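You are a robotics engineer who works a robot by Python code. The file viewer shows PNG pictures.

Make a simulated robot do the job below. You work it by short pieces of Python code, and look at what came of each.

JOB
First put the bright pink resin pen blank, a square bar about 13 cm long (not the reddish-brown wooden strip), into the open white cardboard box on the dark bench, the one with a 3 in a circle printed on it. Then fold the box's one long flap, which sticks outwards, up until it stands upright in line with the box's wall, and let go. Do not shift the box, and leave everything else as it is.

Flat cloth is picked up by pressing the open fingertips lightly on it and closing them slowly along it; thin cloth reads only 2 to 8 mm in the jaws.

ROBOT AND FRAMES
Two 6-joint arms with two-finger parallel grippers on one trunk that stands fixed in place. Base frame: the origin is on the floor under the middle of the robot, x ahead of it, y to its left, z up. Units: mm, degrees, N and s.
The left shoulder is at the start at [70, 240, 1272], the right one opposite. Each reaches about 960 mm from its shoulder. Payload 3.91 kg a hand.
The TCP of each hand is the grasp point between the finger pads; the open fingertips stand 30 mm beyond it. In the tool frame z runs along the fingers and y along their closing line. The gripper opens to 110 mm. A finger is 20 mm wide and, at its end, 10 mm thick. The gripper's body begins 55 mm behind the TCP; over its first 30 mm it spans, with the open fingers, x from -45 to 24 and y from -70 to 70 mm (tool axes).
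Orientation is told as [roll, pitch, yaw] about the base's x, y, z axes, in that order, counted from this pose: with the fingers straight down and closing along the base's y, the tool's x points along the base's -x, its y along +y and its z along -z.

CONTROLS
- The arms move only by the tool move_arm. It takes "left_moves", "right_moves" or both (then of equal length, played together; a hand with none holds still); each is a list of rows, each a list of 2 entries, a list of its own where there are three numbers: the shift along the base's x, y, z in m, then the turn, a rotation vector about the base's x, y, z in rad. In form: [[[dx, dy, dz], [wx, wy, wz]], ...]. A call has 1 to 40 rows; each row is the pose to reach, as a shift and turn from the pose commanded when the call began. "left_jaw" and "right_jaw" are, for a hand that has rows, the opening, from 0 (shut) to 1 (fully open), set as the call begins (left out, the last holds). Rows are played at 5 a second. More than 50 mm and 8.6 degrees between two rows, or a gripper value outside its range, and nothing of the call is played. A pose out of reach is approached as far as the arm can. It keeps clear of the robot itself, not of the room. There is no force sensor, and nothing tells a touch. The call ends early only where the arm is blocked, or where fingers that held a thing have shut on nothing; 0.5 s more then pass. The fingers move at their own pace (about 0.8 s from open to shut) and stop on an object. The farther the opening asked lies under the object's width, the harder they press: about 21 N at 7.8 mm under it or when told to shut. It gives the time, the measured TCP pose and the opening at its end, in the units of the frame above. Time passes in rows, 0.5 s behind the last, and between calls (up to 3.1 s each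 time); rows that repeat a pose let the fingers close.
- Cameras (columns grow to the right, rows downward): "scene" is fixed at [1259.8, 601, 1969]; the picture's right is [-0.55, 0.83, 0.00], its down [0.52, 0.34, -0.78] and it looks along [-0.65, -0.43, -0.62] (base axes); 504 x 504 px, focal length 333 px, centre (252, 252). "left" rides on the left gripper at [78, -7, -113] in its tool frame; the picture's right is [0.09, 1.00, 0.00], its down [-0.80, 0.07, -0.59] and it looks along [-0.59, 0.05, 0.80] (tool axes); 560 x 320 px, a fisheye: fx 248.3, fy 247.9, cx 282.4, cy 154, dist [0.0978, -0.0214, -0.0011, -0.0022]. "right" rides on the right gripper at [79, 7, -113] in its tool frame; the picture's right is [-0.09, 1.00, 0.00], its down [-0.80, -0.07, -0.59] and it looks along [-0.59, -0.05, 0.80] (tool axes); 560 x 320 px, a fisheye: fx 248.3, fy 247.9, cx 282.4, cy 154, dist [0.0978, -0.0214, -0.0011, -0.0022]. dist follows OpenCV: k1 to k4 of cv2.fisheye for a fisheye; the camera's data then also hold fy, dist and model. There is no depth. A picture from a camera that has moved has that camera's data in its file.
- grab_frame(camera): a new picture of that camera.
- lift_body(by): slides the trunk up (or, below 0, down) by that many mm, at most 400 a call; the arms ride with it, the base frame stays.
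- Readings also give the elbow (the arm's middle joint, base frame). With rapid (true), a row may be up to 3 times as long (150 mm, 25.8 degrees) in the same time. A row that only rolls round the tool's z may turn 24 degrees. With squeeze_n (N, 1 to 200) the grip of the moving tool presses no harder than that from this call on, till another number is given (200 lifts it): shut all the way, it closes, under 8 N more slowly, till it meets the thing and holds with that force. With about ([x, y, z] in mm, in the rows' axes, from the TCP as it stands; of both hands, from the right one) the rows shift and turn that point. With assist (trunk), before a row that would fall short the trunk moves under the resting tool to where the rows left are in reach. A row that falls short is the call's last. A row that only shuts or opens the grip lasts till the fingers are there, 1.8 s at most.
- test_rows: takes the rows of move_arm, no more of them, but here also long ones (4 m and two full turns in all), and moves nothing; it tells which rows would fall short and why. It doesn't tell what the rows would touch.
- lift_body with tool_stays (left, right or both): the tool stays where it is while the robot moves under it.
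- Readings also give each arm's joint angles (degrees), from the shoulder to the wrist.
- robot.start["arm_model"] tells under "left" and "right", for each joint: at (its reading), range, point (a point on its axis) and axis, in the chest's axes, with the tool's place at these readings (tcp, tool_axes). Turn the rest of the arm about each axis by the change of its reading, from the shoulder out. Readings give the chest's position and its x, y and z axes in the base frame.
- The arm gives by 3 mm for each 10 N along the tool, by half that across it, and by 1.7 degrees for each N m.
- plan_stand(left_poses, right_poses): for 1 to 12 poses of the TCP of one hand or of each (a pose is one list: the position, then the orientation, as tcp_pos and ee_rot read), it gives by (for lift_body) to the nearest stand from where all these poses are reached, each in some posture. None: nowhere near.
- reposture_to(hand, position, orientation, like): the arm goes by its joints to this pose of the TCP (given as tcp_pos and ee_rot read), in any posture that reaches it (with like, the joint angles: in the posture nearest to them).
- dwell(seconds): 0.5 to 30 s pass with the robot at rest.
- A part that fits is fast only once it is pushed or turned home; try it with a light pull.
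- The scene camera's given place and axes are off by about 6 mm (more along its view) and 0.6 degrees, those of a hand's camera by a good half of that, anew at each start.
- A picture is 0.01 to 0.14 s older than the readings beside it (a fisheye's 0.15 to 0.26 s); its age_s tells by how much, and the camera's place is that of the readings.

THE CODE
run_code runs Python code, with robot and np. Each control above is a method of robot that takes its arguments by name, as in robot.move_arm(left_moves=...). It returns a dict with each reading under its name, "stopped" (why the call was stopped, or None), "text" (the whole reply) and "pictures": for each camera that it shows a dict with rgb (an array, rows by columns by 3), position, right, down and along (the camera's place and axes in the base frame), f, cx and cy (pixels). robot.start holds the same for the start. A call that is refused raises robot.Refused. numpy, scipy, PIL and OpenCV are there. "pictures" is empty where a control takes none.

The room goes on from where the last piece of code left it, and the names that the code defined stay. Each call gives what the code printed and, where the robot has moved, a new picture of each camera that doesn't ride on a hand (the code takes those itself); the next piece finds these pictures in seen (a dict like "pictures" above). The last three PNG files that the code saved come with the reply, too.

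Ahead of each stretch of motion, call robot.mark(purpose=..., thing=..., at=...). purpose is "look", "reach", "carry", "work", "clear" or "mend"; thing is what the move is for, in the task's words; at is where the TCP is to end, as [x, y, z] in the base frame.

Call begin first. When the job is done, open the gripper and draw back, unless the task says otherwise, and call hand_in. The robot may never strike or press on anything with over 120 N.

Request:
begin()

```text
The code runs in /workdir/runs/start0.
time_s: 0.0
left_tcp_pos: [527.1, 708.7, 1301.7]
left_ee_rot: [0.1, 0.0, 0.0]
left_opening: 110.2
left_joint angles: [-24.8, 129.8, 0.0, 59.4, 135.7, -86.2, -23.1]
left_elbow: [198.6, 555.0, 1499.3]
right_tcp_pos: [275.5, -417.8, 1304.1]
right_ee_rot: [-0.1, 0.0, 0.0]
right_opening: 109.9
right_joint angles: [41.2, 100.9, 0.0, 132.6, -53.4, 112.9, -133.9]
right_elbow: [32.8, -643.3, 1345.2]
trunk travel left (down, up): [-767.0, 173.0]
chest position: [2.5, -0.5, 1272.3]
chest axes: [[1.0, 0.0002, -0.0018], [-0.0002, 1.0, -0.0003], [0.0018, 0.0003, 1.0]]
at 0 s; pictures: scene
```

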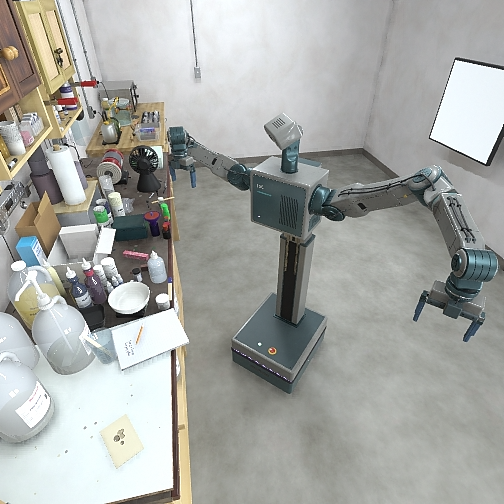

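```python
from PIL import Image
import pprint
print({k:v for k,v in robot.start.items() if k not in('pictures',)})
P={}
for c in ['scene','left','right']:
    r=robot.grab_frame(camera=c)
    p=r['pictures'][c]; P[c]=p
    print(c,{k:v for k,v in p.items() if k!='rgb'})
im=Image.fromarray(P['scene']['rgb']); im.crop((0,140,220,360)).resize((1100,1100),Image.LANCZOS).save('a.png')
Image.fromarray(P['left']['rgb']).resize((1120,640),Image.LANCZOS).save('b.png')
Image.fromarray(P['right']['rgb']).resize((1120,640),Image.LANCZOS).save('c.png')
```

```text
{'stopped': None, 'text': 'time_s: 0.0\nleft_tcp_pos: [527.1, 708.7, 1301.7]\nleft_ee_rot: [0.1, 0.0, 0.0]\nleft_opening: 110.2\nleft_joint angles: [-24.8, 129.8, 0.0, 59.4, 135.7, -86.2, -23.1]\nleft_elbow: [198.6, 555.0, 1499.3]\nright_tcp_pos: [275.5, -417.8, 1304.1]\nright_ee_rot: [-0.1, 0.0, 0.0]\nright_opening: 109.9\nright_joint angles: [41.2, 100.9, 0.0, 132.6, -53.4, 112.9, -133.9]\nright_elbow: [32.8, -643.3, 1345.2]\ntrunk travel left (down, up): [-767.0, 173.0]\nchest position: [2.5, -0.5, 1272.3]\nchest axes: [[1.0, 0.0002, -0.0018], [-0.0002, 1.0, -0.0003], [0.0018, 0.0003, 1.0]]', 'time_s': 0.0, 'left_tcp_pos': [527.1, 708.7, 1301.7], 'left_ee_rot': [0.1, 0.0, 0.0], 'left_opening': 110.2, 'left_joint angles': [-24.8, 129.8, 0.0, 59.4, 135.7, -86.2, -23.1], 'left_elbow': [198.6, 555.0, 1499.3], 'right_tcp_pos': [275.5, -417.8, 1304.1], 'right_ee_rot': [-0.1, 0.0, 0.0], 'right_opening': 109.9, 'right_joint angles': [41.2, 100.9, 0.0, 132.6, -53.4, 112.9, -133.9], 'right_elbow': [32.8, -643.3, 1345.2], 'trunk travel left (down, up)': [-767.0, 173.0], 'chest position': [2.5, -0.5, 1272.3], 'chest axes': [[1.0, 0.0002, -0.0018], [-0.0002, 1.0, -0.0003], [0.0018, 0.0003, 1.0]], 'arm_model': {'left': {'at': [-24.77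, 129.85, 0.0, 59.44, 135.69, -86.2, -23.06], 'range': [[-66.0, 170.0], [-23.0, 147.0], [0.0, 0.0], [2.0, 144.0], [-164.0, 164.0], [-115.0, 115.0], [-172.0, 172.0]], 'point': [[67.7, 165.5, 0.9], [67.7, 239.7, 0.9], [100.5, 334.1, 72.5], [195.5, 554.4, 231.4], [296.6, 612.6, 238.4], [521.5, 708.1, 222.9], [521.6, 708.2, 167.9]], 'axis': [[0.0, -1.0, -0.0003], [0.9088, 0.0001, -0.4173], [0.0, 0.0, 0.0], [-0.3203, 0.6409, -0.6976], [-0.9185, -0.3903, 0.0632], [0.3911, -0.9203, 0.0005], [-0.003, -0.0007, 1.0]], 'slides': [False, False, False, False, False, False, False], 'tcp': [522.0, 708.2, 32.9], 'tool_axes': [[-1.0, 0.0007, -0.003], [0.0007, 1.0, 0.0007], [0.003, 0.0007, -1.0]]}, 'right': {'at': [41.21, 100.9, 0.0, 132.58, -53.44, 112.85, -133.94], 'range': [[-66.0, 170.0], [-23.0, 147.0], [0.0, 0.0], [2.0, 144.0], [-164.0, 164.0], [-115.0, 115.0], [-172.0, 172.0]], 'point': [[67.7, -166.1, 0.8], [67.7, -240.3, 0.7], [52.3, -361.1, 18.2], [31.5, -643.0, 72.1], [113.3, -580.9, 128.0], [269.4, -418.3, 223.6], [269.6, -418.3, 168.6]], 'axis': [[0.0, -1.0, -0.0003], [-0.7511, 0.0002, -0.6601], [0.0, 0.0, 0.0], [-0.6482, 0.1889, 0.7376], [0.6376, 0.6643, 0.3902], [-0.7205, 0.6935, -0.0033], [0.0037, -0.0008, -1.0]], 'slides': [False, False, False, False, False, False, False], 'tcp': [270.1, -418.5, 33.6], 'tool_axes': [[-1.0, -0.0006, -0.0037], [-0.0006, 1.0, -0.0008], [0.0037, -0.0008, -1.0]]}}}
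scene {'position': array([1259.8,  601. , 1969. ]), 'right': array([-0.5517,  0.834 ,  0.    ]), 'down': array([ 0.5183,  0.3429, -0.7835]), 'along': array([-0.6534, -0.4323, -0.6214]), 'f': 332.7, 'cx': 252.0, 'cy': 252.0, 'age_s': 0.111}
left {'position': array([ 447.9,  703.1, 1414.3]), 'right': array([-0.087 ,  0.9962,  0.0019]), 'down': array([0.8007, 0.0689, 0.595 ]), 'along': array([ 0.5927,  0.0534, -0.8037]), 'f': 248.3, 'cx': 282.4, 'cy': 154.0, 'fy': 247.9, 'dist': array([ 0.0978, -0.0214, -0.0011, -0.0022]), 'model': 'fisheye', 'age_s': 0.219}
right {'position': array([ 195.8, -411.9, 1416.9]), 'right': array([ 0.0882,  0.9961, -0.0014]), 'down': array([ 0.8007, -0.0701,  0.5949]), 'along': array([ 0.5925, -0.0536, -0.8038]), 'f': 248.3, 'cx': 282.4, 'cy': 154.0, 'fy': 247.9, 'dist': array([ 0.0978, -0.0214, -0.0011, -0.0022]), 'model': 'fisheye', 'age_s': 0.204}
at 0 s; pictures: a.png, b.png, c.png
```

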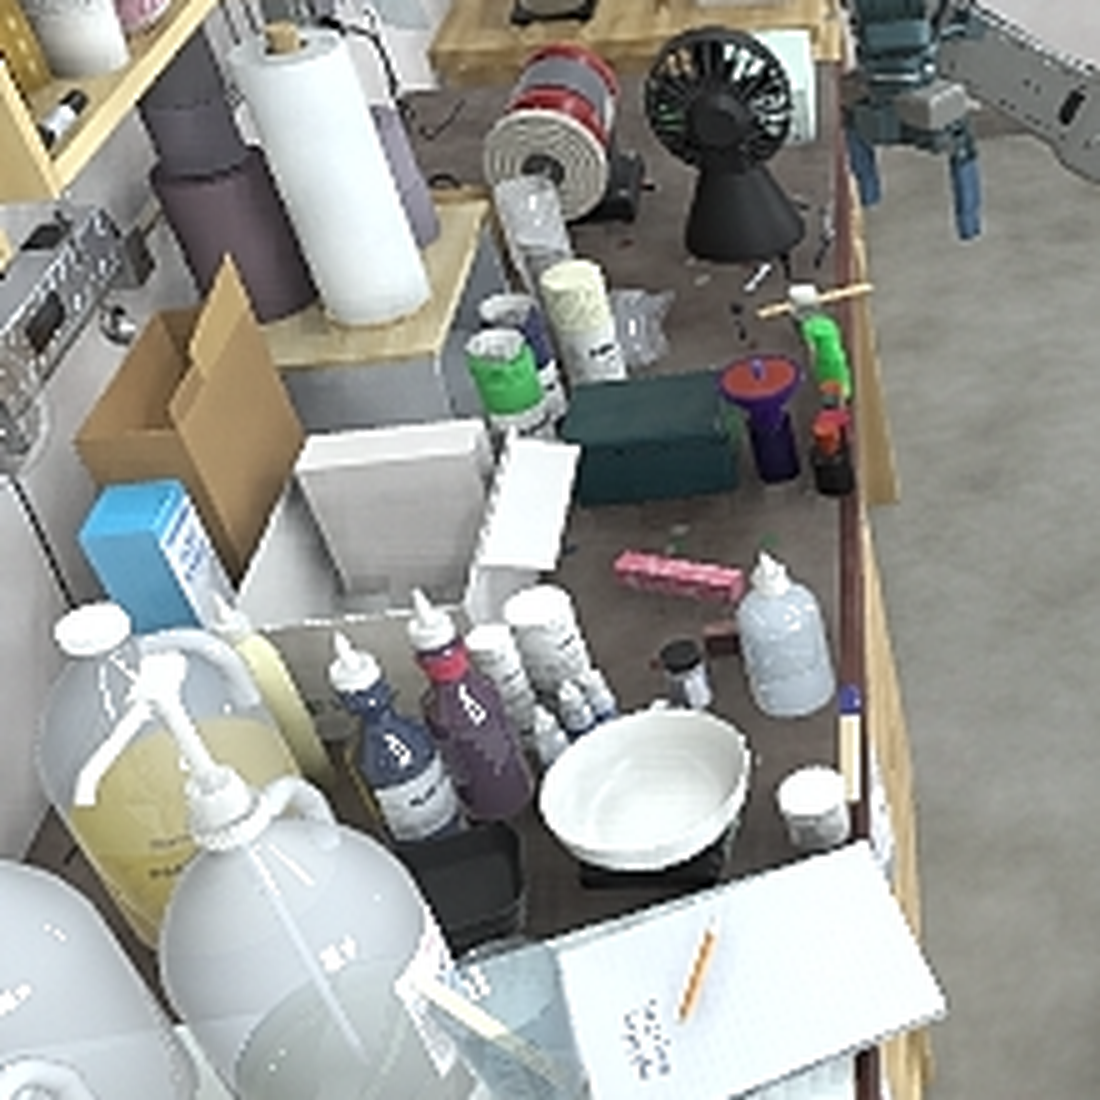

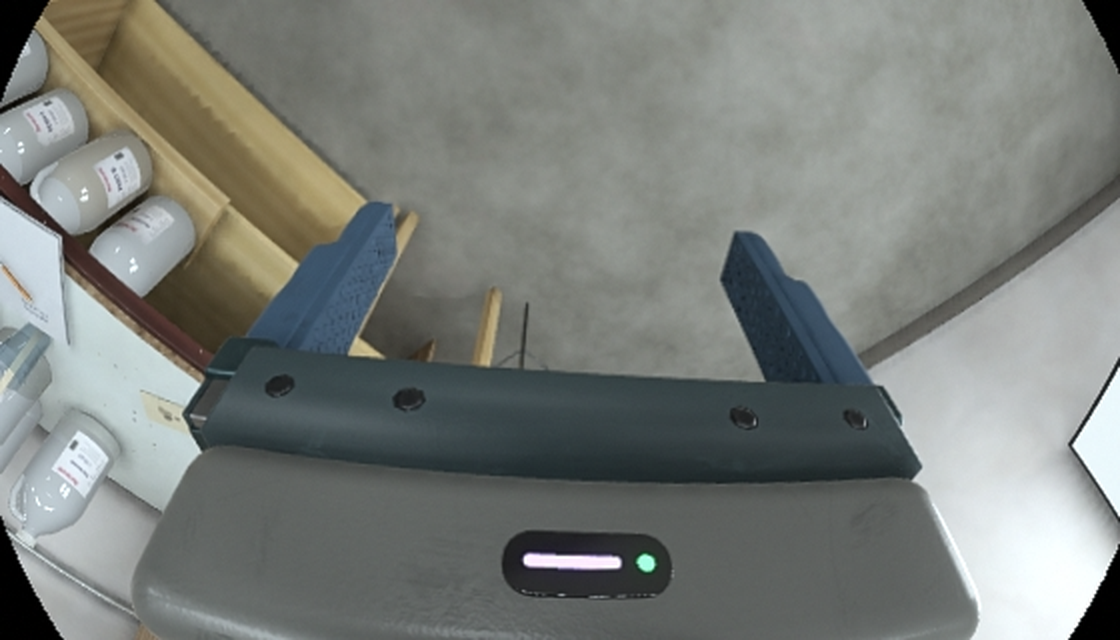

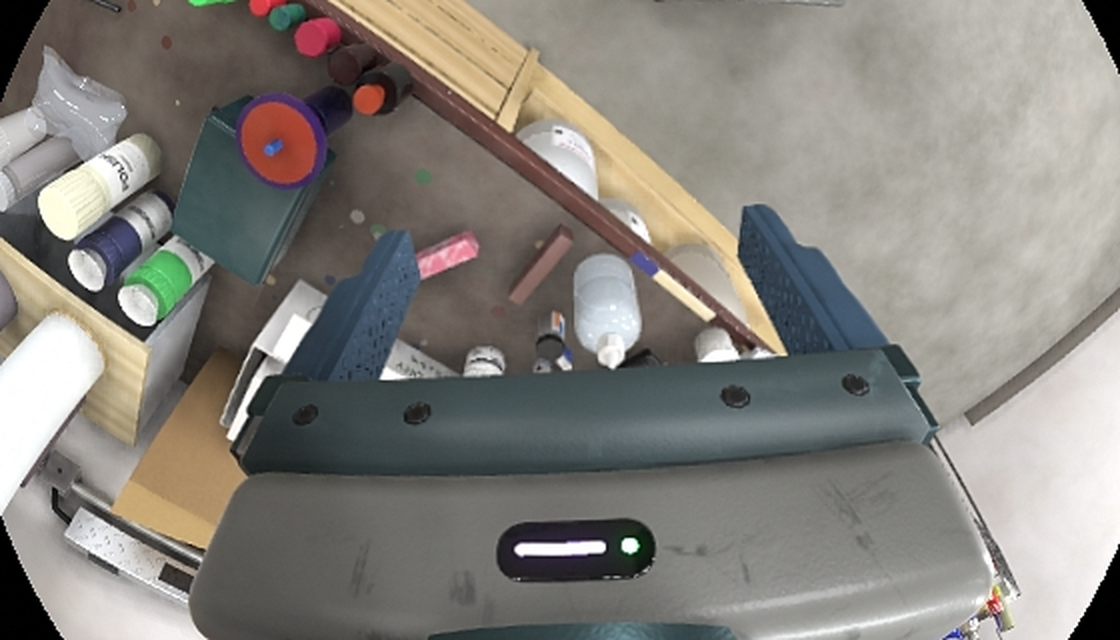

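```python
import cv2
from scipy.spatial.transform import Rotation as Rot
from PIL import ImageDraw
np.set_printoptions(precision=1,suppress=True)
def ray(p,u,v):
    if p.get('model')=='fisheye':
        xd=(u-p['cx'])/p['f']; yd=(v-p['cy'])/p['fy']; rd=np.hypot(xd,yd); k=p['dist']
        th=rd
        for _ in range(30):
            g=th*(1+k[0]*th**2+k[1]*th**4+k[2]*th**6+k[3]*th**8)-rd
            dg=1+3*k[0]*th**2+5*k[1]*th**4+7*k[2]*th**6+9*k[3]*th**8
            th-=g/dg
        s=np.sin(th)/max(rd,1e-9)
        d=np.array([xd*s,yd*s,np.cos(th)])
    else:
        d=np.array([(u-p['cx'])/p['f'],(v-p['cy'])/p['f'],1])
    w=d[0]*p['right']+d[1]*p['down']+d[2]*p['along']
    return np.array(p['position'],float),w/np.linalg.norm(w)
def proj(p,X):
    d=np.array(X,float)-p['position']; x,y,z=d@p['right'],d@p['down'],d@p['along']
    if p.get('model')=='fisheye':
        r=np.hypot(x,y); th=np.arctan2(r,z); k=p['dist']
        td=th*(1+k[0]*th**2+k[1]*th**4+k[2]*th**6+k[3]*th**8)
        return np.array([p['cx']+p['f']*td*x/r,p['cy']+p['fy']*td*y/r])
    return np.array([p['cx']+p['f']*x/z,p['cy']+p['f']*y/z])
def onz(p,u,v,z):
    o,d=ray(p,u,v); return o+d*(z-o[2])/d[2]
def tri(obs):
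    A=np.zeros((3,3));b=np.zeros(3);R=[]
    for p,u,v in obs:
        o,d=ray(p,u,v);M=np.eye(3)-np.outer(d,d);A+=M;b+=M@o;R.append((o,M))
    X=np.linalg.solve(A,b)
    return X,[round(float(np.linalg.norm(M@(X-o))),1) for o,M in R]
def crop(p,box,s,name,pts=None,grid=10,polys=None):
    im=Image.fromarray(p['rgb']).crop(box); im=im.resize((im.width*s,im.height*s),Image.BICUBIC)
    d=ImageDraw.Draw(im)
    T=lambda u,v:((u-box[0]+.5)*s,(v-box[1]+.5)*s)
    if grid:
        for u in range(-(-box[0]//grid)*grid,box[2],grid):
            x,_=T(u,0); d.line([(x,0),(x,8)],fill=(255,255,0)); d.text((x+2,8),str(u),fill=(255,0,0))
            for v in range(-(-box[1]//grid)*grid,box[3],grid):
                x,y=T(u,v); d.ellipse([x-1,y-1,x+1,y+1],fill=(0,255,255))
        for v in range(-(-box[1]//grid)*grid,box[3],grid):
            _,y=T(0,v); d.line([(0,y),(8,y)],fill=(255,255,0)); d.text((10,y-5),str(v),fill=(255,0,0))
    for X in (pts or []):
        x,y=T(*proj(p,X)); d.ellipse([x-3,y-3,x+3,y+3],outline=(255,0,0))
    for poly in (polys or []):
        L=[]
        for a,b in zip(poly[:-1],poly[1:]):
            for t in np.linspace(0,1,12): L.append(T(*proj(p,np.array(a)*(1-t)+np.array(b)*t)))
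        d.line(L,fill=(255,0,0),width=1)
    im.save(name)
S0=P['scene'];R0=P['right']
crop(S0,(100,210,190,300),12,'a.png')
crop(S0,(35,205,125,295),12,'b.png')
crop(R0,(80,20,340,200),5,'c.png',grid=20)
```

```text
at 0 s; pictures: a.png, b.png, c.png
```

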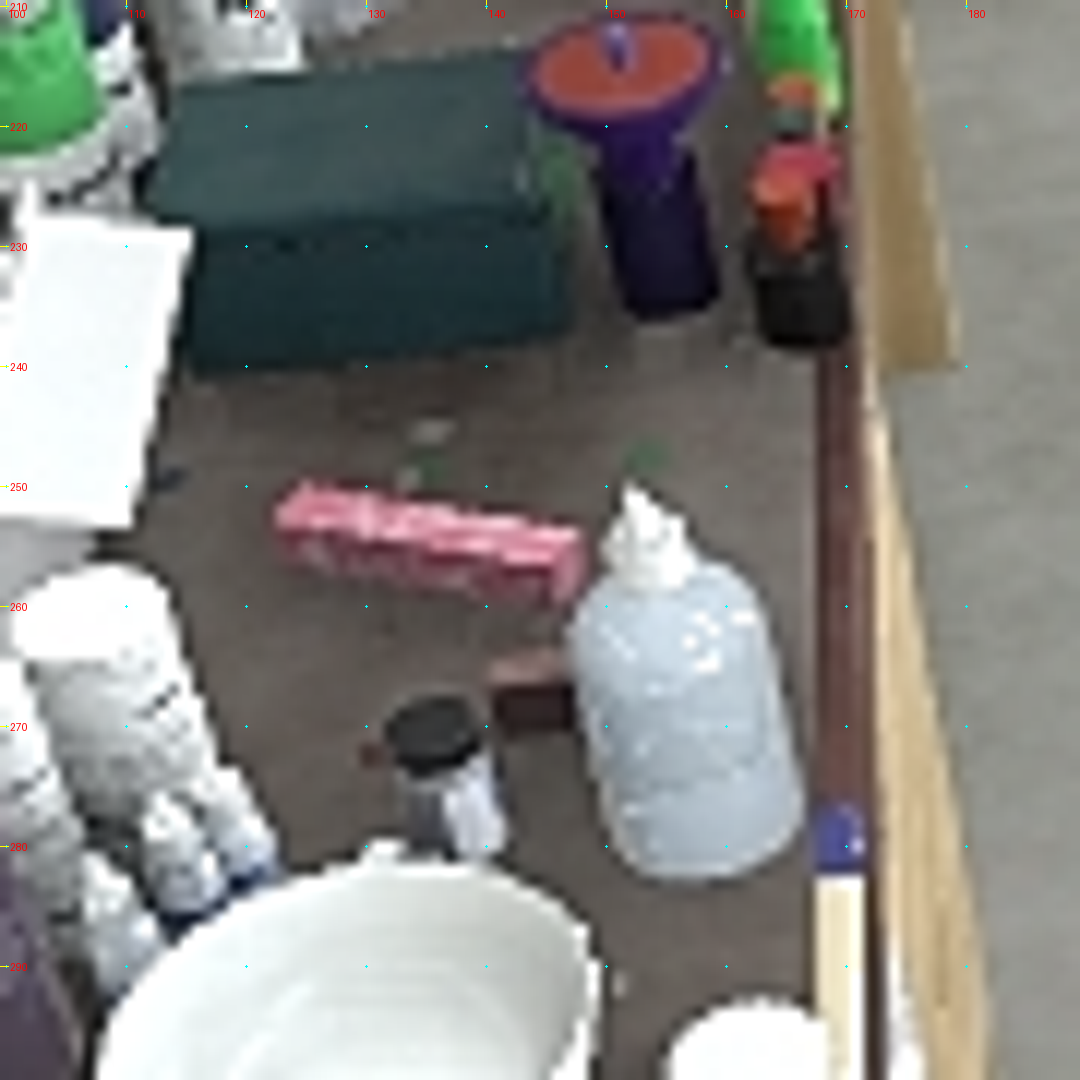

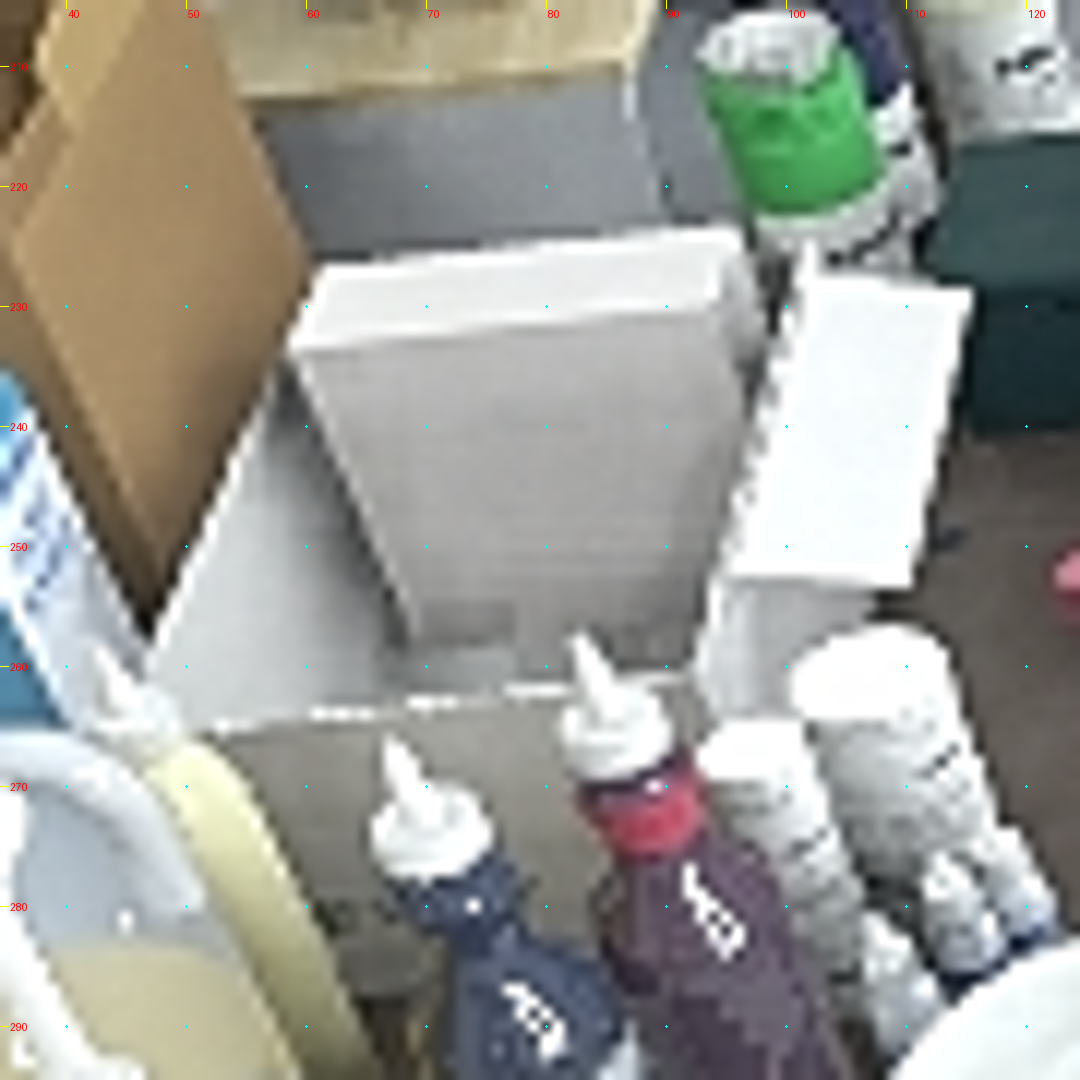

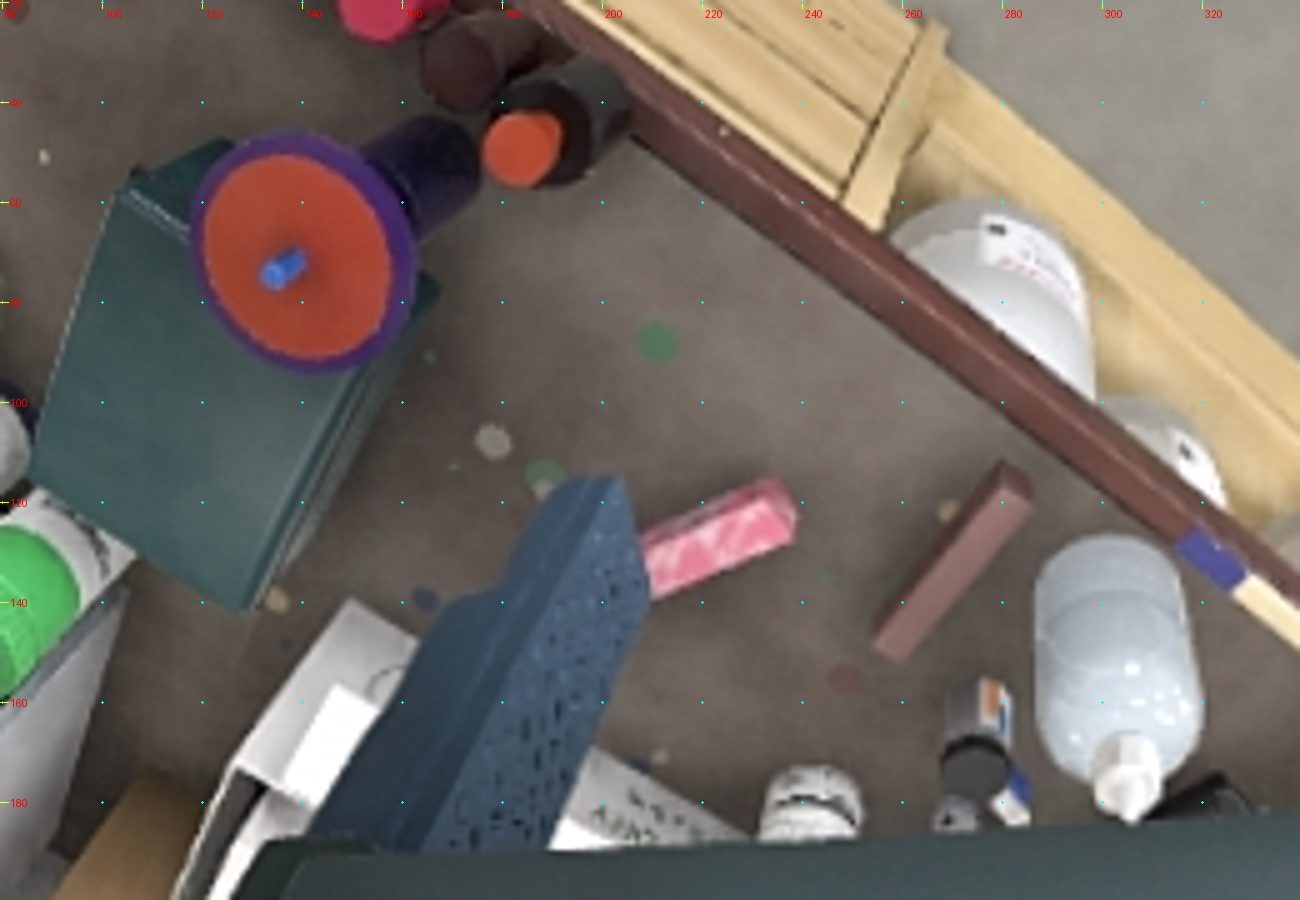

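```python
pairs={'green':((153,247.3),(211,88)),'grey':((135.3,245.3),(178,107.7)),'blue':((113,249.5),(164.5,139)),'red':((130.7,272),(248.5,155)),
'blank end top':((147.5,255),(237.5,124)),'bottle tip':((152,250),(306,183)),'sander tip':((150.8,212.5),(134.5,74.3)),'orange cap':((164.7,225.3),(184,49)),
'flap outer far':((115.3,228.8),(146.5,156.5)),'flap hinge far':((102,227.5),(136,175)),'box corner top':((101.5,225),(126.5,172)),'blackcap':((135.5,270.3),(274.5,173)),'wood end':((140.5,265.7),(257,150)),
'greenbox':((112,228.5),(128.5,141.5))}
for k,(a,b) in pairs.items():
    print(k,*tri([(S0,*a),(R0,*b)]))
```

```text
green [ 385.7 -596.2  895.7] [6.4, 6.4]
grey [ 424.5 -691.2  893.3] [5.4, 5.4]
blue [ 511.9 -763.7  889.3] [6.2, 6.2]
red [ 581.9 -541.7  894.1] [6.4, 6.4]
blank end top [ 468.3 -543.5  923.5] [4.3, 4.3]
bottle tip [ 537.1 -399.8 1061.8] [5.6, 5.6]
sander tip [ 290.1 -681.1 1031.5] [4.7, 4.7]
orange cap [ 275.8 -604.3  970.9] [6.0, 6.0]
flap outer far [ 478.4 -743.8 1010.8] [3.5, 3.5]
flap hinge far [ 519.7 -787.4 1024.6] [4.7, 4.7]
box corner top [ 507.6 -807.7 1025.8] [4.1, 4.1]
blackcap [ 598.9 -471.5  952.8] [5.1, 5.1]
wood end [ 544.6 -508.9  924.4] [4.1, 4.1]
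greenbox [ 457.7 -806.9  974.9] [6.1, 6.1]
at 0 s; pictures: none, as the robot has not moved
```

```python
for z in (1010,1025,1040):
    print(z)
    for k,uv in {'rim front far':(101.5,225),'rim front near':(92.5,261),'rim back near':(44,266),'rim back far?':(58,236),'flap hinge far':(102,227.5),'flap outer far':(115.3,228.8),'flap outer near':(110.3,253),'flap hinge near':(95,252.5),'inner top1':(58.7,233.3),'inner top2':(94,230),'inner top3':(96,223.7),'inner top4':(61,227)}.items():
        print('  ',k,onz(S0,*uv,z))
for uv in [(122.5,252.7),(124.7,249.7),(148,253.5),(146.5,256.5)]: print(onz(S0,*uv,920))
for uv in [(235.5,119),(238.5,127),(210,139),(207,130.5)]: print('R',onz(R0,*uv,920))
for uv in [(168,240),(168,290)]: print('edge',onz(S0,*uv,897))
for uv in [(206,47),(300,116)]: print('edgeR',onz(R0,*uv,897))
crop(S0,(0,0,200,260),5,'a.png',grid=20)
crop(R0,(0,120,260,320),5,'c.png',grid=20)
```

```text
1010
   rim front far [ 493.2 -838.7 1010. ]
   rim front near [ 700.3 -627.  1010. ]
   rim back near [ 839.7 -775.5 1010. ]
   rim back far? [ 673.9 -935.3 1010. ]
   flap hinge far [ 506.4 -817.1 1010. ]
   flap outer far [ 476.6 -750.8 1010. ]
   flap outer near [ 618.9 -608.2 1010. ]
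   flap hinge near [ 655.6 -670.3 1010. ]
   inner top1 [ 658.5 -953.9 1010. ]
   inner top2 [ 543.1 -831.9 1010. ]
   inner top3 [ 501.2 -872.8 1010. ]
   inner top4 [ 619.4 -996.2 1010. ]
1025
   rim front far [ 505.2 -816.1 1025. ]
   rim front near [ 709.1 -607.8 1025. ]
   rim back near [ 846.2 -754.  1025. ]
   rim back far? [ 683.1 -911.3 1025. ]
   flap hinge far [ 518.2 -794.9 1025. ]
   flap outer far [ 488.9 -729.6 1025. ]
   flap outer near [ 628.9 -589.3 1025. ]
   flap hinge near [ 665.  -650.5 1025. ]
   inner top1 [ 667.9 -929.6 1025. ]
   inner top2 [ 554.3 -809.5 1025. ]
   inner top3 [ 513.1 -849.7 1025. ]
   inner top4 [ 629.5 -971.2 1025. ]
1040
   rim front far [ 517.2 -793.6 1040. ]
   rim front near [ 717.8 -588.6 1040. ]
   rim back near [ 852.8 -732.5 1040. ]
   rim back far? [ 692.2 -887.2 1040. ]
   flap hinge far [ 530.  -772.7 1040. ]
   flap outer far [ 501.1 -708.5 1040. ]
   flap outer near [ 638.9 -570.4 1040. ]
   flap hinge near [ 674.5 -630.6 1040. ]
   inner top1 [ 677.3 -905.3 1040. ]
   inner top2 [ 565.5 -787.  1040. ]
   inner top3 [ 525.  -826.6 1040. ]
   inner top4 [ 639.5 -946.2 1040. ]
[ 523.1 -672.2  920. ]
[ 500.5 -682.7  920. ]
[ 456.4 -559.7  920. ]
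[ 477.3 -547.8  920. ]
R [ 453.6 -542.9  920. ]
R [ 475.2 -539.9  920. ]
R [ 501.4 -616.5  920. ]
R [ 477.  -617.8  920. ]
edge [ 296.9 -583.2  897. ]
edge [ 573.8 -309.4  897. ]
edgeR [ 288.5 -580.6  897. ]
edgeR [ 471.6 -395.5  897. ]
at 0 s; pictures: a.png, c.png
```

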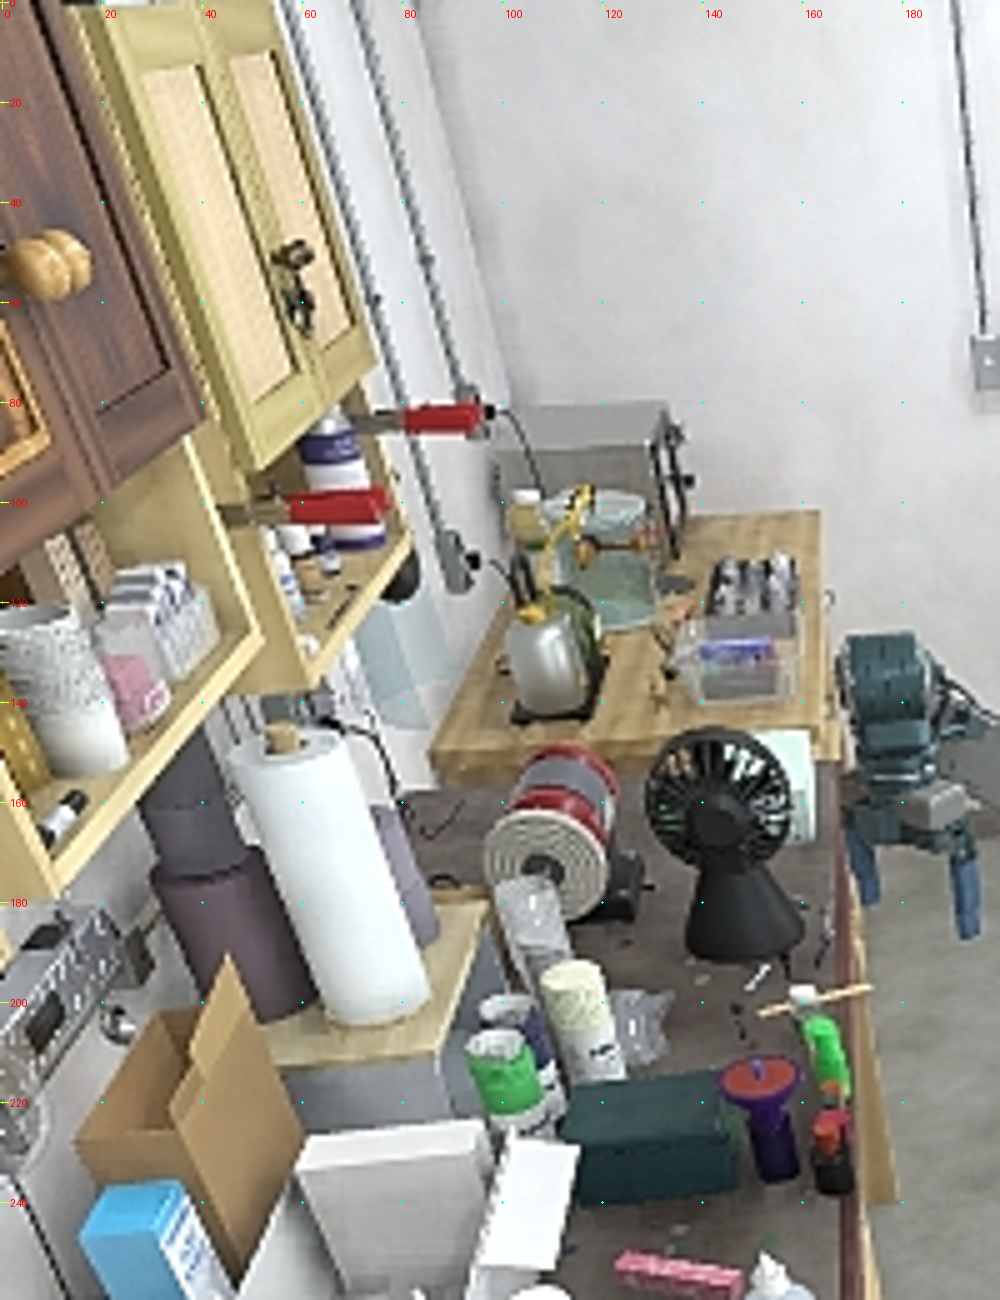

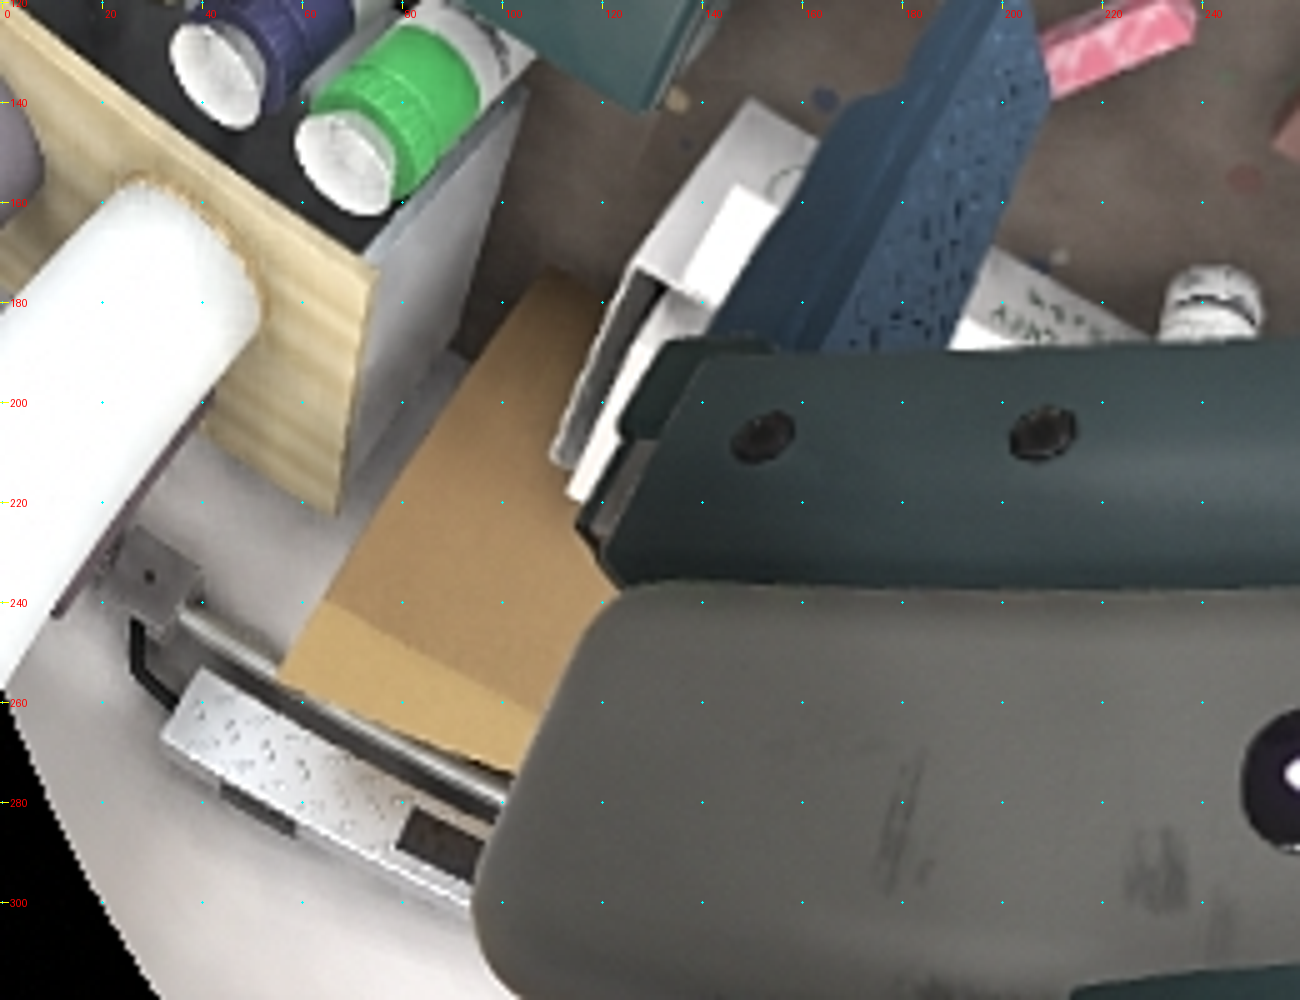

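```python
from scipy.optimize import least_squares
s2=np.sqrt(.5)
def W(a,b,z): return np.array([(a+b)*s2,(a-b)*s2,z])
def B(X): return np.array([(X[0]+X[1])*s2,(X[0]-X[1])*s2,X[2]])
AM=robot.start['arm_model']['right']
Rd=np.diag([-1.,1,-1])
def fk(q,chest=np.array([2.5,-.5,1272.3])):
    Rm=np.eye(3);t=np.zeros(3);pts=[]
    for i in range(7):
        p=np.array(AM['point'][i]);ax=np.array(AM['axis'][i])
        pts.append(Rm@p+t+chest)
        if np.linalg.norm(ax)<.5: continue
        Ri=Rot.from_rotvec(ax/np.linalg.norm(ax)*np.radians(q[i]-AM['at'][i])).as_matrix()
        t=t+Rm@(p-Ri@p);Rm=Rm@Ri
    return Rm@np.array(AM['tcp'])+t+chest,Rm@np.array(AM['tool_axes']).T,pts
def ik(X,Rt,q0,chest=np.array([2.5,-.5,1272.3])):
    idx=[0,1,3,4,5,6]
    def f(x):
        q=np.zeros(7);q[idx]=x;p,Rm,_=fk(q,chest)
        return np.r_[p-X,300*Rot.from_matrix(Rm@Rt.T).as_rotvec()]
    lo=np.array(AM['range'])[idx,0];hi=np.array(AM['range'])[idx,1]
    r=least_squares(f,np.clip(np.array(q0)[idx],lo+.01,hi-.01),bounds=(lo,hi))
    q=np.zeros(7);q[idx]=r.x
    return q,np.linalg.norm(r.fun)
def ori(yaw,pitch=0,roll=0): return Rot.from_euler('xyz',[roll,pitch,yaw],degrees=True).as_matrix()@Rd
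q0=robot.start['right_joint angles']
def chain(poses,q,chest=np.array([2.5,-.5,1272.3])):
    X0,Rr,_=fk(q,chest)
    for name,X,Rt in poses:
        rv=Rot.from_matrix(Rt@Rr.T).as_rotvec();em=0
        for t in np.linspace(0,1,9)[1:]:
            q,e=ik(X0+(X-X0)*t,Rot.from_rotvec(rv*t).as_matrix()@Rr,q,chest);em=max(em,e)
        X0,Rr=X,Rt;pts=fk(q,chest)[2]
        print(name,'q',q,'err %.1f %.1f'%(e,em),'elbow',B(pts[3]),'wrist',B(pts[5]),'px top',proj(S0,pts[5]+W(0,50,60)),'z',B(Rt[:,2]*100))
    return q
print('cam far')
chain([('pre',np.array([465,-545,1130.]),ori(110,20)),('grasp',np.array([489,-612,930.]),ori(110,20)),('over',W(-45,1030,1090),ori(135,20)),('in',W(-45,1030,935),ori(135,20)),('flap0',W(-93,860,1000),ori(135,50)),('flap1',W(-93,905,1085),ori(135,50))],q0)
print('cam near')
chain([('pre',np.array([465,-545,1130.]),ori(-70,-20)),('grasp',np.array([489,-612,930.]),ori(-70,-20)),('over',W(-45,1030,1090),ori(-45,-20)),('in',W(-45,1030,935),ori(-45,-20)),('flap0',W(-93,860,1000),ori(-45,-50)),('flap1',W(-93,905,1085),ori(-45,-50))],q0)
for uv in [(10,178),(52,127),(61,136),(77,100),(95,83)]:
    print(uv,[B(onz(S0,*uv,z)) for z in (1300,1400,1500)])
print('wall',B(onz(R0,92,190,895)))
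print('towel',B(tri([(S0,75,202),(R0,42,175)])[0]))
```

```text
cam far
pre q [ -41.   147.     0.   136.  -133.4   56.1 -172. ] err 203.8 315.9 elbow [-108.6  547.8 1519.8] wrist [  32.   499.6 1191.3] px top [172.6 203. ] z [-14.5  31.  -94. ]
grasp q [ -66.   130.     0.   103.7 -162.2   31.2 -172. ] err 146.5 198.6 elbow [-166.8  617.9 1362.4] wrist [ -56.   657.1 1021.5] px top [143.7 228.6] z [-14.5  31.  -94. ]
over q [ -66.   134.6    0.    41.3 -164.   -44.4 -172. ] err 196.1 196.1 elbow [-135.7  618.  1372.3] wrist [ -85.8  953.7 1250.3] px top [ 60.5 187.7] z [ -0.   34.2 -94. ]
in q [ -66.   133.9    0.    63.7 -164.   -15.8 -172. ] err 210.6 210.6 elbow [-140.2  618.1 1370.9] wrist [ -60.4  878.6 1134.6] px top [ 86.7 212.5] z [ -0.   34.2 -94. ]
flap0 q [ -66.   138.1    0.   102.  -164.    57.3 -172. ] err 187.9 203.4 elbow [-111.5  616.3 1379.4] wrist [  -9.   666.3 1037.3] px top [140.4 231.7] z [ -0.   76.6 -64.3]
flap1 q [ -66.   138.3    0.    89.9 -164.    49.2 -172. ] err 225.5 225.5 elbow [-109.9  616.2 1379.8] wrist [  -5.7  739.9 1057.6] px top [122.5 230.3] z [ -0.   76.6 -64.3]
cam near
pre q [-13.9 116.9   0.  115.6 -92.7  69.3 -76.9] err 0.0 12.2 elbow [-334.1  523.5 1448.5] wrist [ -29.1  655.3 1308.6] px top [129.6 174.5] z [-14.5  31.  -94. ]
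grasp q [ -50.8  123.2    0.    99.4 -101.8   37.7  -68.5] err 0.0 0.0 elbow [-231.5  594.4 1399.6] wrist [ -59.5  719.7 1108.6] px top [125.6 213.9] z [-14.5  31.  -94. ]
over q [ -66.   138.1    0.    39.9  -22.2   49.  -165.5] err 10.1 10.1 elbow [-111.7  616.3 1379.3] wrist [ -47.2  954.  1270.3] px top [ 56.3 187.7] z [  0.   34.2 -94. ]
in q [ -66.   133.9    0.    59.6  -34.1   26.7 -154.6] err 77.4 77.4 elbow [-140.1  618.1 1370.9] wrist [ -65.6  895.7 1153. ] px top [ 81.5 208.7] z [  0.   34.2 -94. ]
flap0 q [ -41.6  111.8    0.   101.9 -153.1   44.   -62.8] err 0.0 50.8 elbow [-307.9  571.1 1373.7] wrist [ -92.9  714.5 1122.2] px top [126.7 207.4] z [ -0.   76.6 -64.3]
flap1 q [ -30.2  111.7    0.    96.4 -136.2   42.1  -83.6] err 0.0 0.0 elbow [-323.9  555.4 1394.3] wrist [ -92.9  759.5 1207.2] px top [111.6 191.7] z [ -0.   76.6 -64.3]
(10, 178) [array([-252.8, 1257. , 1300. ]), array([ -18.3, 1138.8, 1400. ]), array([ 216.2, 1020.5, 1500. ])]
(52, 127) [array([-968.2, 1255.6, 1300. ]), array([-626.8, 1137.6, 1400. ]), array([-285.4, 1019.5, 1500. ])]
(61, 136) [array([-787.2, 1163.1, 1300. ]), array([-472.8, 1058.9, 1400. ]), array([-158.5,  954.7, 1500. ])]
(77, 100) [array([-1606.9,  1233.7,  1300. ]), array([-1170.,  1119.,  1400.]), array([-733.2, 1004.2, 1500. ])]
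(95, 83) [array([-2191.5,  1193.6,  1300. ]), array([-1667.2,  1084.8,  1400. ]), array([-1143. ,   976.1,  1500. ])]
wall [-320.7 1282.6  895. ]
towel [-420.  1088.1 1061.4]
at 0 s; pictures: none, as the robot has not moved
```

```python
def toolbox(X,Rt,x0,x1,y0,y1,z0,z1):
    c=lambda x,y,z:np.array(X)+Rt@np.array([x,y,z])
    L=[[c(x0,y0,z),c(x1,y0,z),c(x1,y1,z),c(x0,y1,z),c(x0,y0,z)] for z in (z0,z1)]
    L+=[[c(x,y,z0),c(x,y,z1)] for x in (x0,x1) for y in (y0,y1)]
    return L
XL=np.array(robot.start['left_tcp_pos']);XR=np.array(robot.start['right_tcp_pos'])
crop(S0,(400,230,504,350),9,'a.png',polys=toolbox(XL,Rd,-45,24,-70,70,-85,-55),pts=[P['left']['position'],XL,XL+[0,0,190]],grid=20)
crop(S0,(155,120,215,195),14,'b.png',polys=toolbox(XR,Rd,-45,24,-70,70,-85,-55),pts=[P['right']['position'],XR,XR+[0,0,190]],grid=20)
for dz in (-130,-170,-210):
    print(dz);ch=np.array([2.5,-.5,1272.3+dz])
    chain([('mid',np.array([360,-470,1200.]),ori(-70,0)),('mid2',np.array([420,-520,1170.]),ori(-160,10)),('pre',np.array([465,-545,1130.]),ori(110,20)),('grasp',np.array([489,-612,930.]),ori(110,20)),('up',np.array([489,-612,1090.]),ori(110,20)),('over',W(-45,1030,1090),ori(135,20)),('in',W(-45,1030,930),ori(135,20)),('over',W(-45,1000,1090),ori(135,20)),('front',W(-93,800,1090),ori(135,40)),('flap0',W(-93,860,1000),ori(135,50)),('flap1',W(-93,905,1085),ori(135,50))],q0,ch)
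for q4 in (2,10,20,30,40):
    pts=fk([0,90,0,q4,0,0,0])[2];print(q4,np.linalg.norm(pts[5]-pts[1]))
```

```text
-130
mid q [ 18.1 122.2   0.  115.9 -53.7  93.4 -88.2] err 0.0 0.0 elbow [-401.   430.6 1356.5] wrist [ -77.7  587.  1390. ] px top [143.4 149.5] z [   0.    0. -100.]
mid2 q [ 16.6 111.3   0.  109.  -64.3  89.2  -2.1] err 0.0 0.0 elbow [-407.6  473.3 1291.4] wrist [-100.7  650.8 1357.1] px top [129.5 156.3] z [ 15.7   7.3 -98.5]
pre q [ -2.7 126.8   0.  110.3 -76.4  75.3  91.9] err 0.0 0.0 elbow [-330.7  474.  1387.7] wrist [ -29.2  655.3 1308.6] px top [129.7 174.5] z [-14.5  31.  -94. ]
grasp q [-25.2 113.9   0.  104.5 -96.5  60.2  97. ] err 0.0 0.0 elbow [-323.2  547.7 1284.7] wrist [ -59.6  719.6 1108.6] px top [125.6 213.8] z [-14.5  31.  -94. ]
up q [ -7.6 119.6   0.  101.7 -82.8  74.4  85.5] err 0.0 0.0 elbow [-340.   504.8 1341.3] wrist [ -59.6  719.6 1268.6] px top [116.6 181.5] z [-14.5  31.  -94. ]
over q [-62.2 140.4   0.   26.1 -21.1  66.6  10.9] err 0.0 0.0 elbow [-101.6  608.9 1273. ] wrist [ -45.1  965.  1268.5] px top [ 53.5 188.5] z [ -0.   34.2 -94. ]
in q [-66.  137.3   0.   44.2 -23.9  44.1  16.1] err 19.2 19.2 elbow [-116.8  616.8 1247.9] wrist [ -49.6  944.6 1113.3] px top [ 71.8 219.5] z [ -0.   34.2 -94. ]
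over q [-51.1 138.6   0.   43.7 -31.3  59.6  18.1] err 0.0 9.7 elbow [-134.3  589.6 1321.1] wrist [ -45.1  935.  1268.5] px top [ 61.3 187.8] z [ -0.   34.2 -94. ]
front q [  15.    90.     0.   110.7 -120.7   87.1   62.9] err 7.4 7.4 elbow [-397.   523.5 1148.1] wrist [ -85.5  681.6 1237.9] px top [128.2 184.5] z [  0.   64.3 -76.6]
flap0 q [  -3.3   90.     0.   106.  -138.    66.3   72.9] err 1.6 9.2 elbow [-396.5  524.  1141.8] wrist [ -91.5  715.3 1122.2] px top [126.5 207.6] z [ -0.   76.6 -64.3]
flap1 q [ -11.7  111.6    0.    96.5 -119.3   51.7   74.7] err 0.0 0.0 elbow [-355.1  524.8 1286.7] wrist [ -93.1  759.5 1207.1] px top [111.6 191.7] z [ -0.   76.6 -64.3]
-170
mid q [ 17.2 129.3   0.  111.6 -47.7  93.1 -93.4] err 0.0 0.0 elbow [-386.2  403.  1357.1] wrist [ -77.7  587.  1390. ] px top [143.4 149.5] z [   0.    0. -100.]
mid2 q [ 14.5 119.7   0.  105.3 -56.7  86.8  -6.6] err 0.0 0.0 elbow [-395.1  449.4 1304.5] wrist [-100.7  650.8 1357.1] px top [129.5 156.3] z [ 15.7   7.3 -98.5]
pre q [ -0.9 130.9   0.  107.4 -71.1  76.4  87.9] err 0.0 0.0 elbow [-323.1  455.9 1371.2] wrist [ -29.2  655.3 1308.6] px top [129.7 174.5] z [-14.5  31.  -94. ]
grasp q [-19.  113.3   0.  104.7 -94.1  65.7  93.9] err 0.0 0.0 elbow [-336.4  536.8 1250.1] wrist [ -59.6  719.6 1108.6] px top [125.6 213.8] z [-14.5  31.  -94. ]
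up q [ -5.7 123.3   0.   99.4 -78.1  75.9  82.4] err 0.0 0.0 elbow [-333.6  492.  1324.8] wrist [ -59.6  719.6 1268.6] px top [116.6 181.5] z [-14.5  31.  -94. ]
over q [-63.5 141.4   0.   17.9 -19.3  73.5   8.9] err 0.0 0.0 elbow [ -92.6  609.8 1228.7] wrist [ -45.1  965.  1268.5] px top [ 53.5 188.5] z [ -0.   34.2 -94. ]
in q [-66.  138.3   0.   38.4 -21.8  50.7  14. ] err 7.4 7.4 elbow [-110.2  616.2 1209.8] wrist [ -46.8  956.8 1109.7] px top [ 69.  220.9] z [ -0.   34.2 -94. ]
over q [-49.8 139.7   0.   39.8 -30.5  64.4  16.6] err 0.0 0.0 elbow [-130.3  585.3 1290.1] wrist [ -45.1  935.  1268.5] px top [ 61.3 187.8] z [ -0.   34.2 -94. ]
front q [  14.5   97.8    0.   109.7 -113.6   83.1   63.6] err 0.0 0.0 elbow [-404.2  510.9 1162.1] wrist [ -93.1  677.9 1235.6] px top [129.3 184.1] z [  0.   64.3 -76.6]
flap0 q [   2.9   90.     0.   106.1 -134.6   70.4   68.2] err 1.7 3.9 elbow [-396.5  524.  1104. ] wrist [ -91.4  715.4 1122.4] px top [126.5 207.5] z [ -0.   76.6 -64.3]
flap1 q [  -8.9  114.4    0.    95.2 -113.8   52.6   70.7] err 0.0 0.0 elbow [-352.5  516.3 1267.3] wrist [ -93.1  759.5 1207.1] px top [111.6 191.7] z [ -0.   76.6 -64.3]
-210
mid q [ 16.3 135.3   0.  106.7 -42.6  94.3 -98.3] err 0.0 0.0 elbow [-369.4  379.1 1348.2] wrist [ -77.7  586.9 1390. ] px top [143.4 149.5] z [   0.    0. -100.]
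mid2 q [ 13.  126.4   0.  101.  -50.2  86.6 -11. ] err 0.0 0.0 elbow [-379.4  428.1 1304.5] wrist [-100.7  650.8 1357.1] px top [129.5 156.3] z [ 15.7   7.3 -98.5]
pre q [  0.3 134.9   0.  103.8 -66.   77.8  83.7] err 0.0 0.0 elbow [-313.4  437.7 1352.8] wrist [ -29.2  655.3 1308.6] px top [129.7 174.5] z [-14.5  31.  -94. ]
grasp q [-14.1 114.3   0.  104.3 -91.   69.7  91.1] err 0.0 0.0 elbow [-342.5  526.7 1221.7] wrist [ -59.6  719.6 1108.6] px top [125.6 213.8] z [-14.5  31.  -94. ]
up q [ -4.4 127.1   0.   96.5 -73.3  77.3  78.9] err 0.0 0.0 elbow [-324.7  478.4 1308.2] wrist [ -59.6  719.6 1268.6] px top [116.6 181.5] z [-14.5  31.  -94. ]
over q [-66.  142.3   0.    7.8 -17.1  81.    6.8] err 4.7 4.7 elbow [ -82.4  612.4 1177.3] wrist [ -45.7  959.7 1267. ] px top [ 55.  188.7] z [ -0.   34.2 -94. ]
in q [-65.7 139.1   0.   32.7 -20.4  57.1  12.3] err 0.0 0.9 elbow [-104.7  615.2 1172.8] wrist [ -45.1  965.  1108.5] px top [ 67.  221.5] z [ -0.   34.2 -94. ]
over q [-49.7 141.    0.   34.3 -29.   69.9  14.6] err 0.0 0.0 elbow [-122.3  583.  1254.6] wrist [ -45.1  935.  1268.5] px top [ 61.3 187.8] z [ -0.   34.2 -94. ]
front q [  10.8  109.     0.   107.3 -104.3   76.    64.4] err 0.0 0.0 elbow [-398.7  490.2 1197.9] wrist [ -93.1  677.9 1235.6] px top [129.3 184.1] z [  0.   64.3 -76.6]
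flap0 q [   3.4   96.3    0.   105.6 -128.6   69.    68.7] err 0.0 0.0 elbow [-396.7  520.3 1109.1] wrist [ -93.1  714.5 1122.1] px top [126.7 207.4] z [ -0.   76.6 -64.3]
flap1 q [  -7.1  117.9    0.    93.2 -107.9   52.9   66.9] err 0.0 0.0 elbow [-346.5  506.7 1251. ] wrist [ -93.1  759.5 1207.1] px top [111.6 191.7] z [ -0.   76.6 -64.3]
2 770.7261765087609
10 770.7163198335307
20 765.4477521032077
30 754.3789166522118
40 737.5951879566056
at 0 s; pictures: a.png, b.png
```

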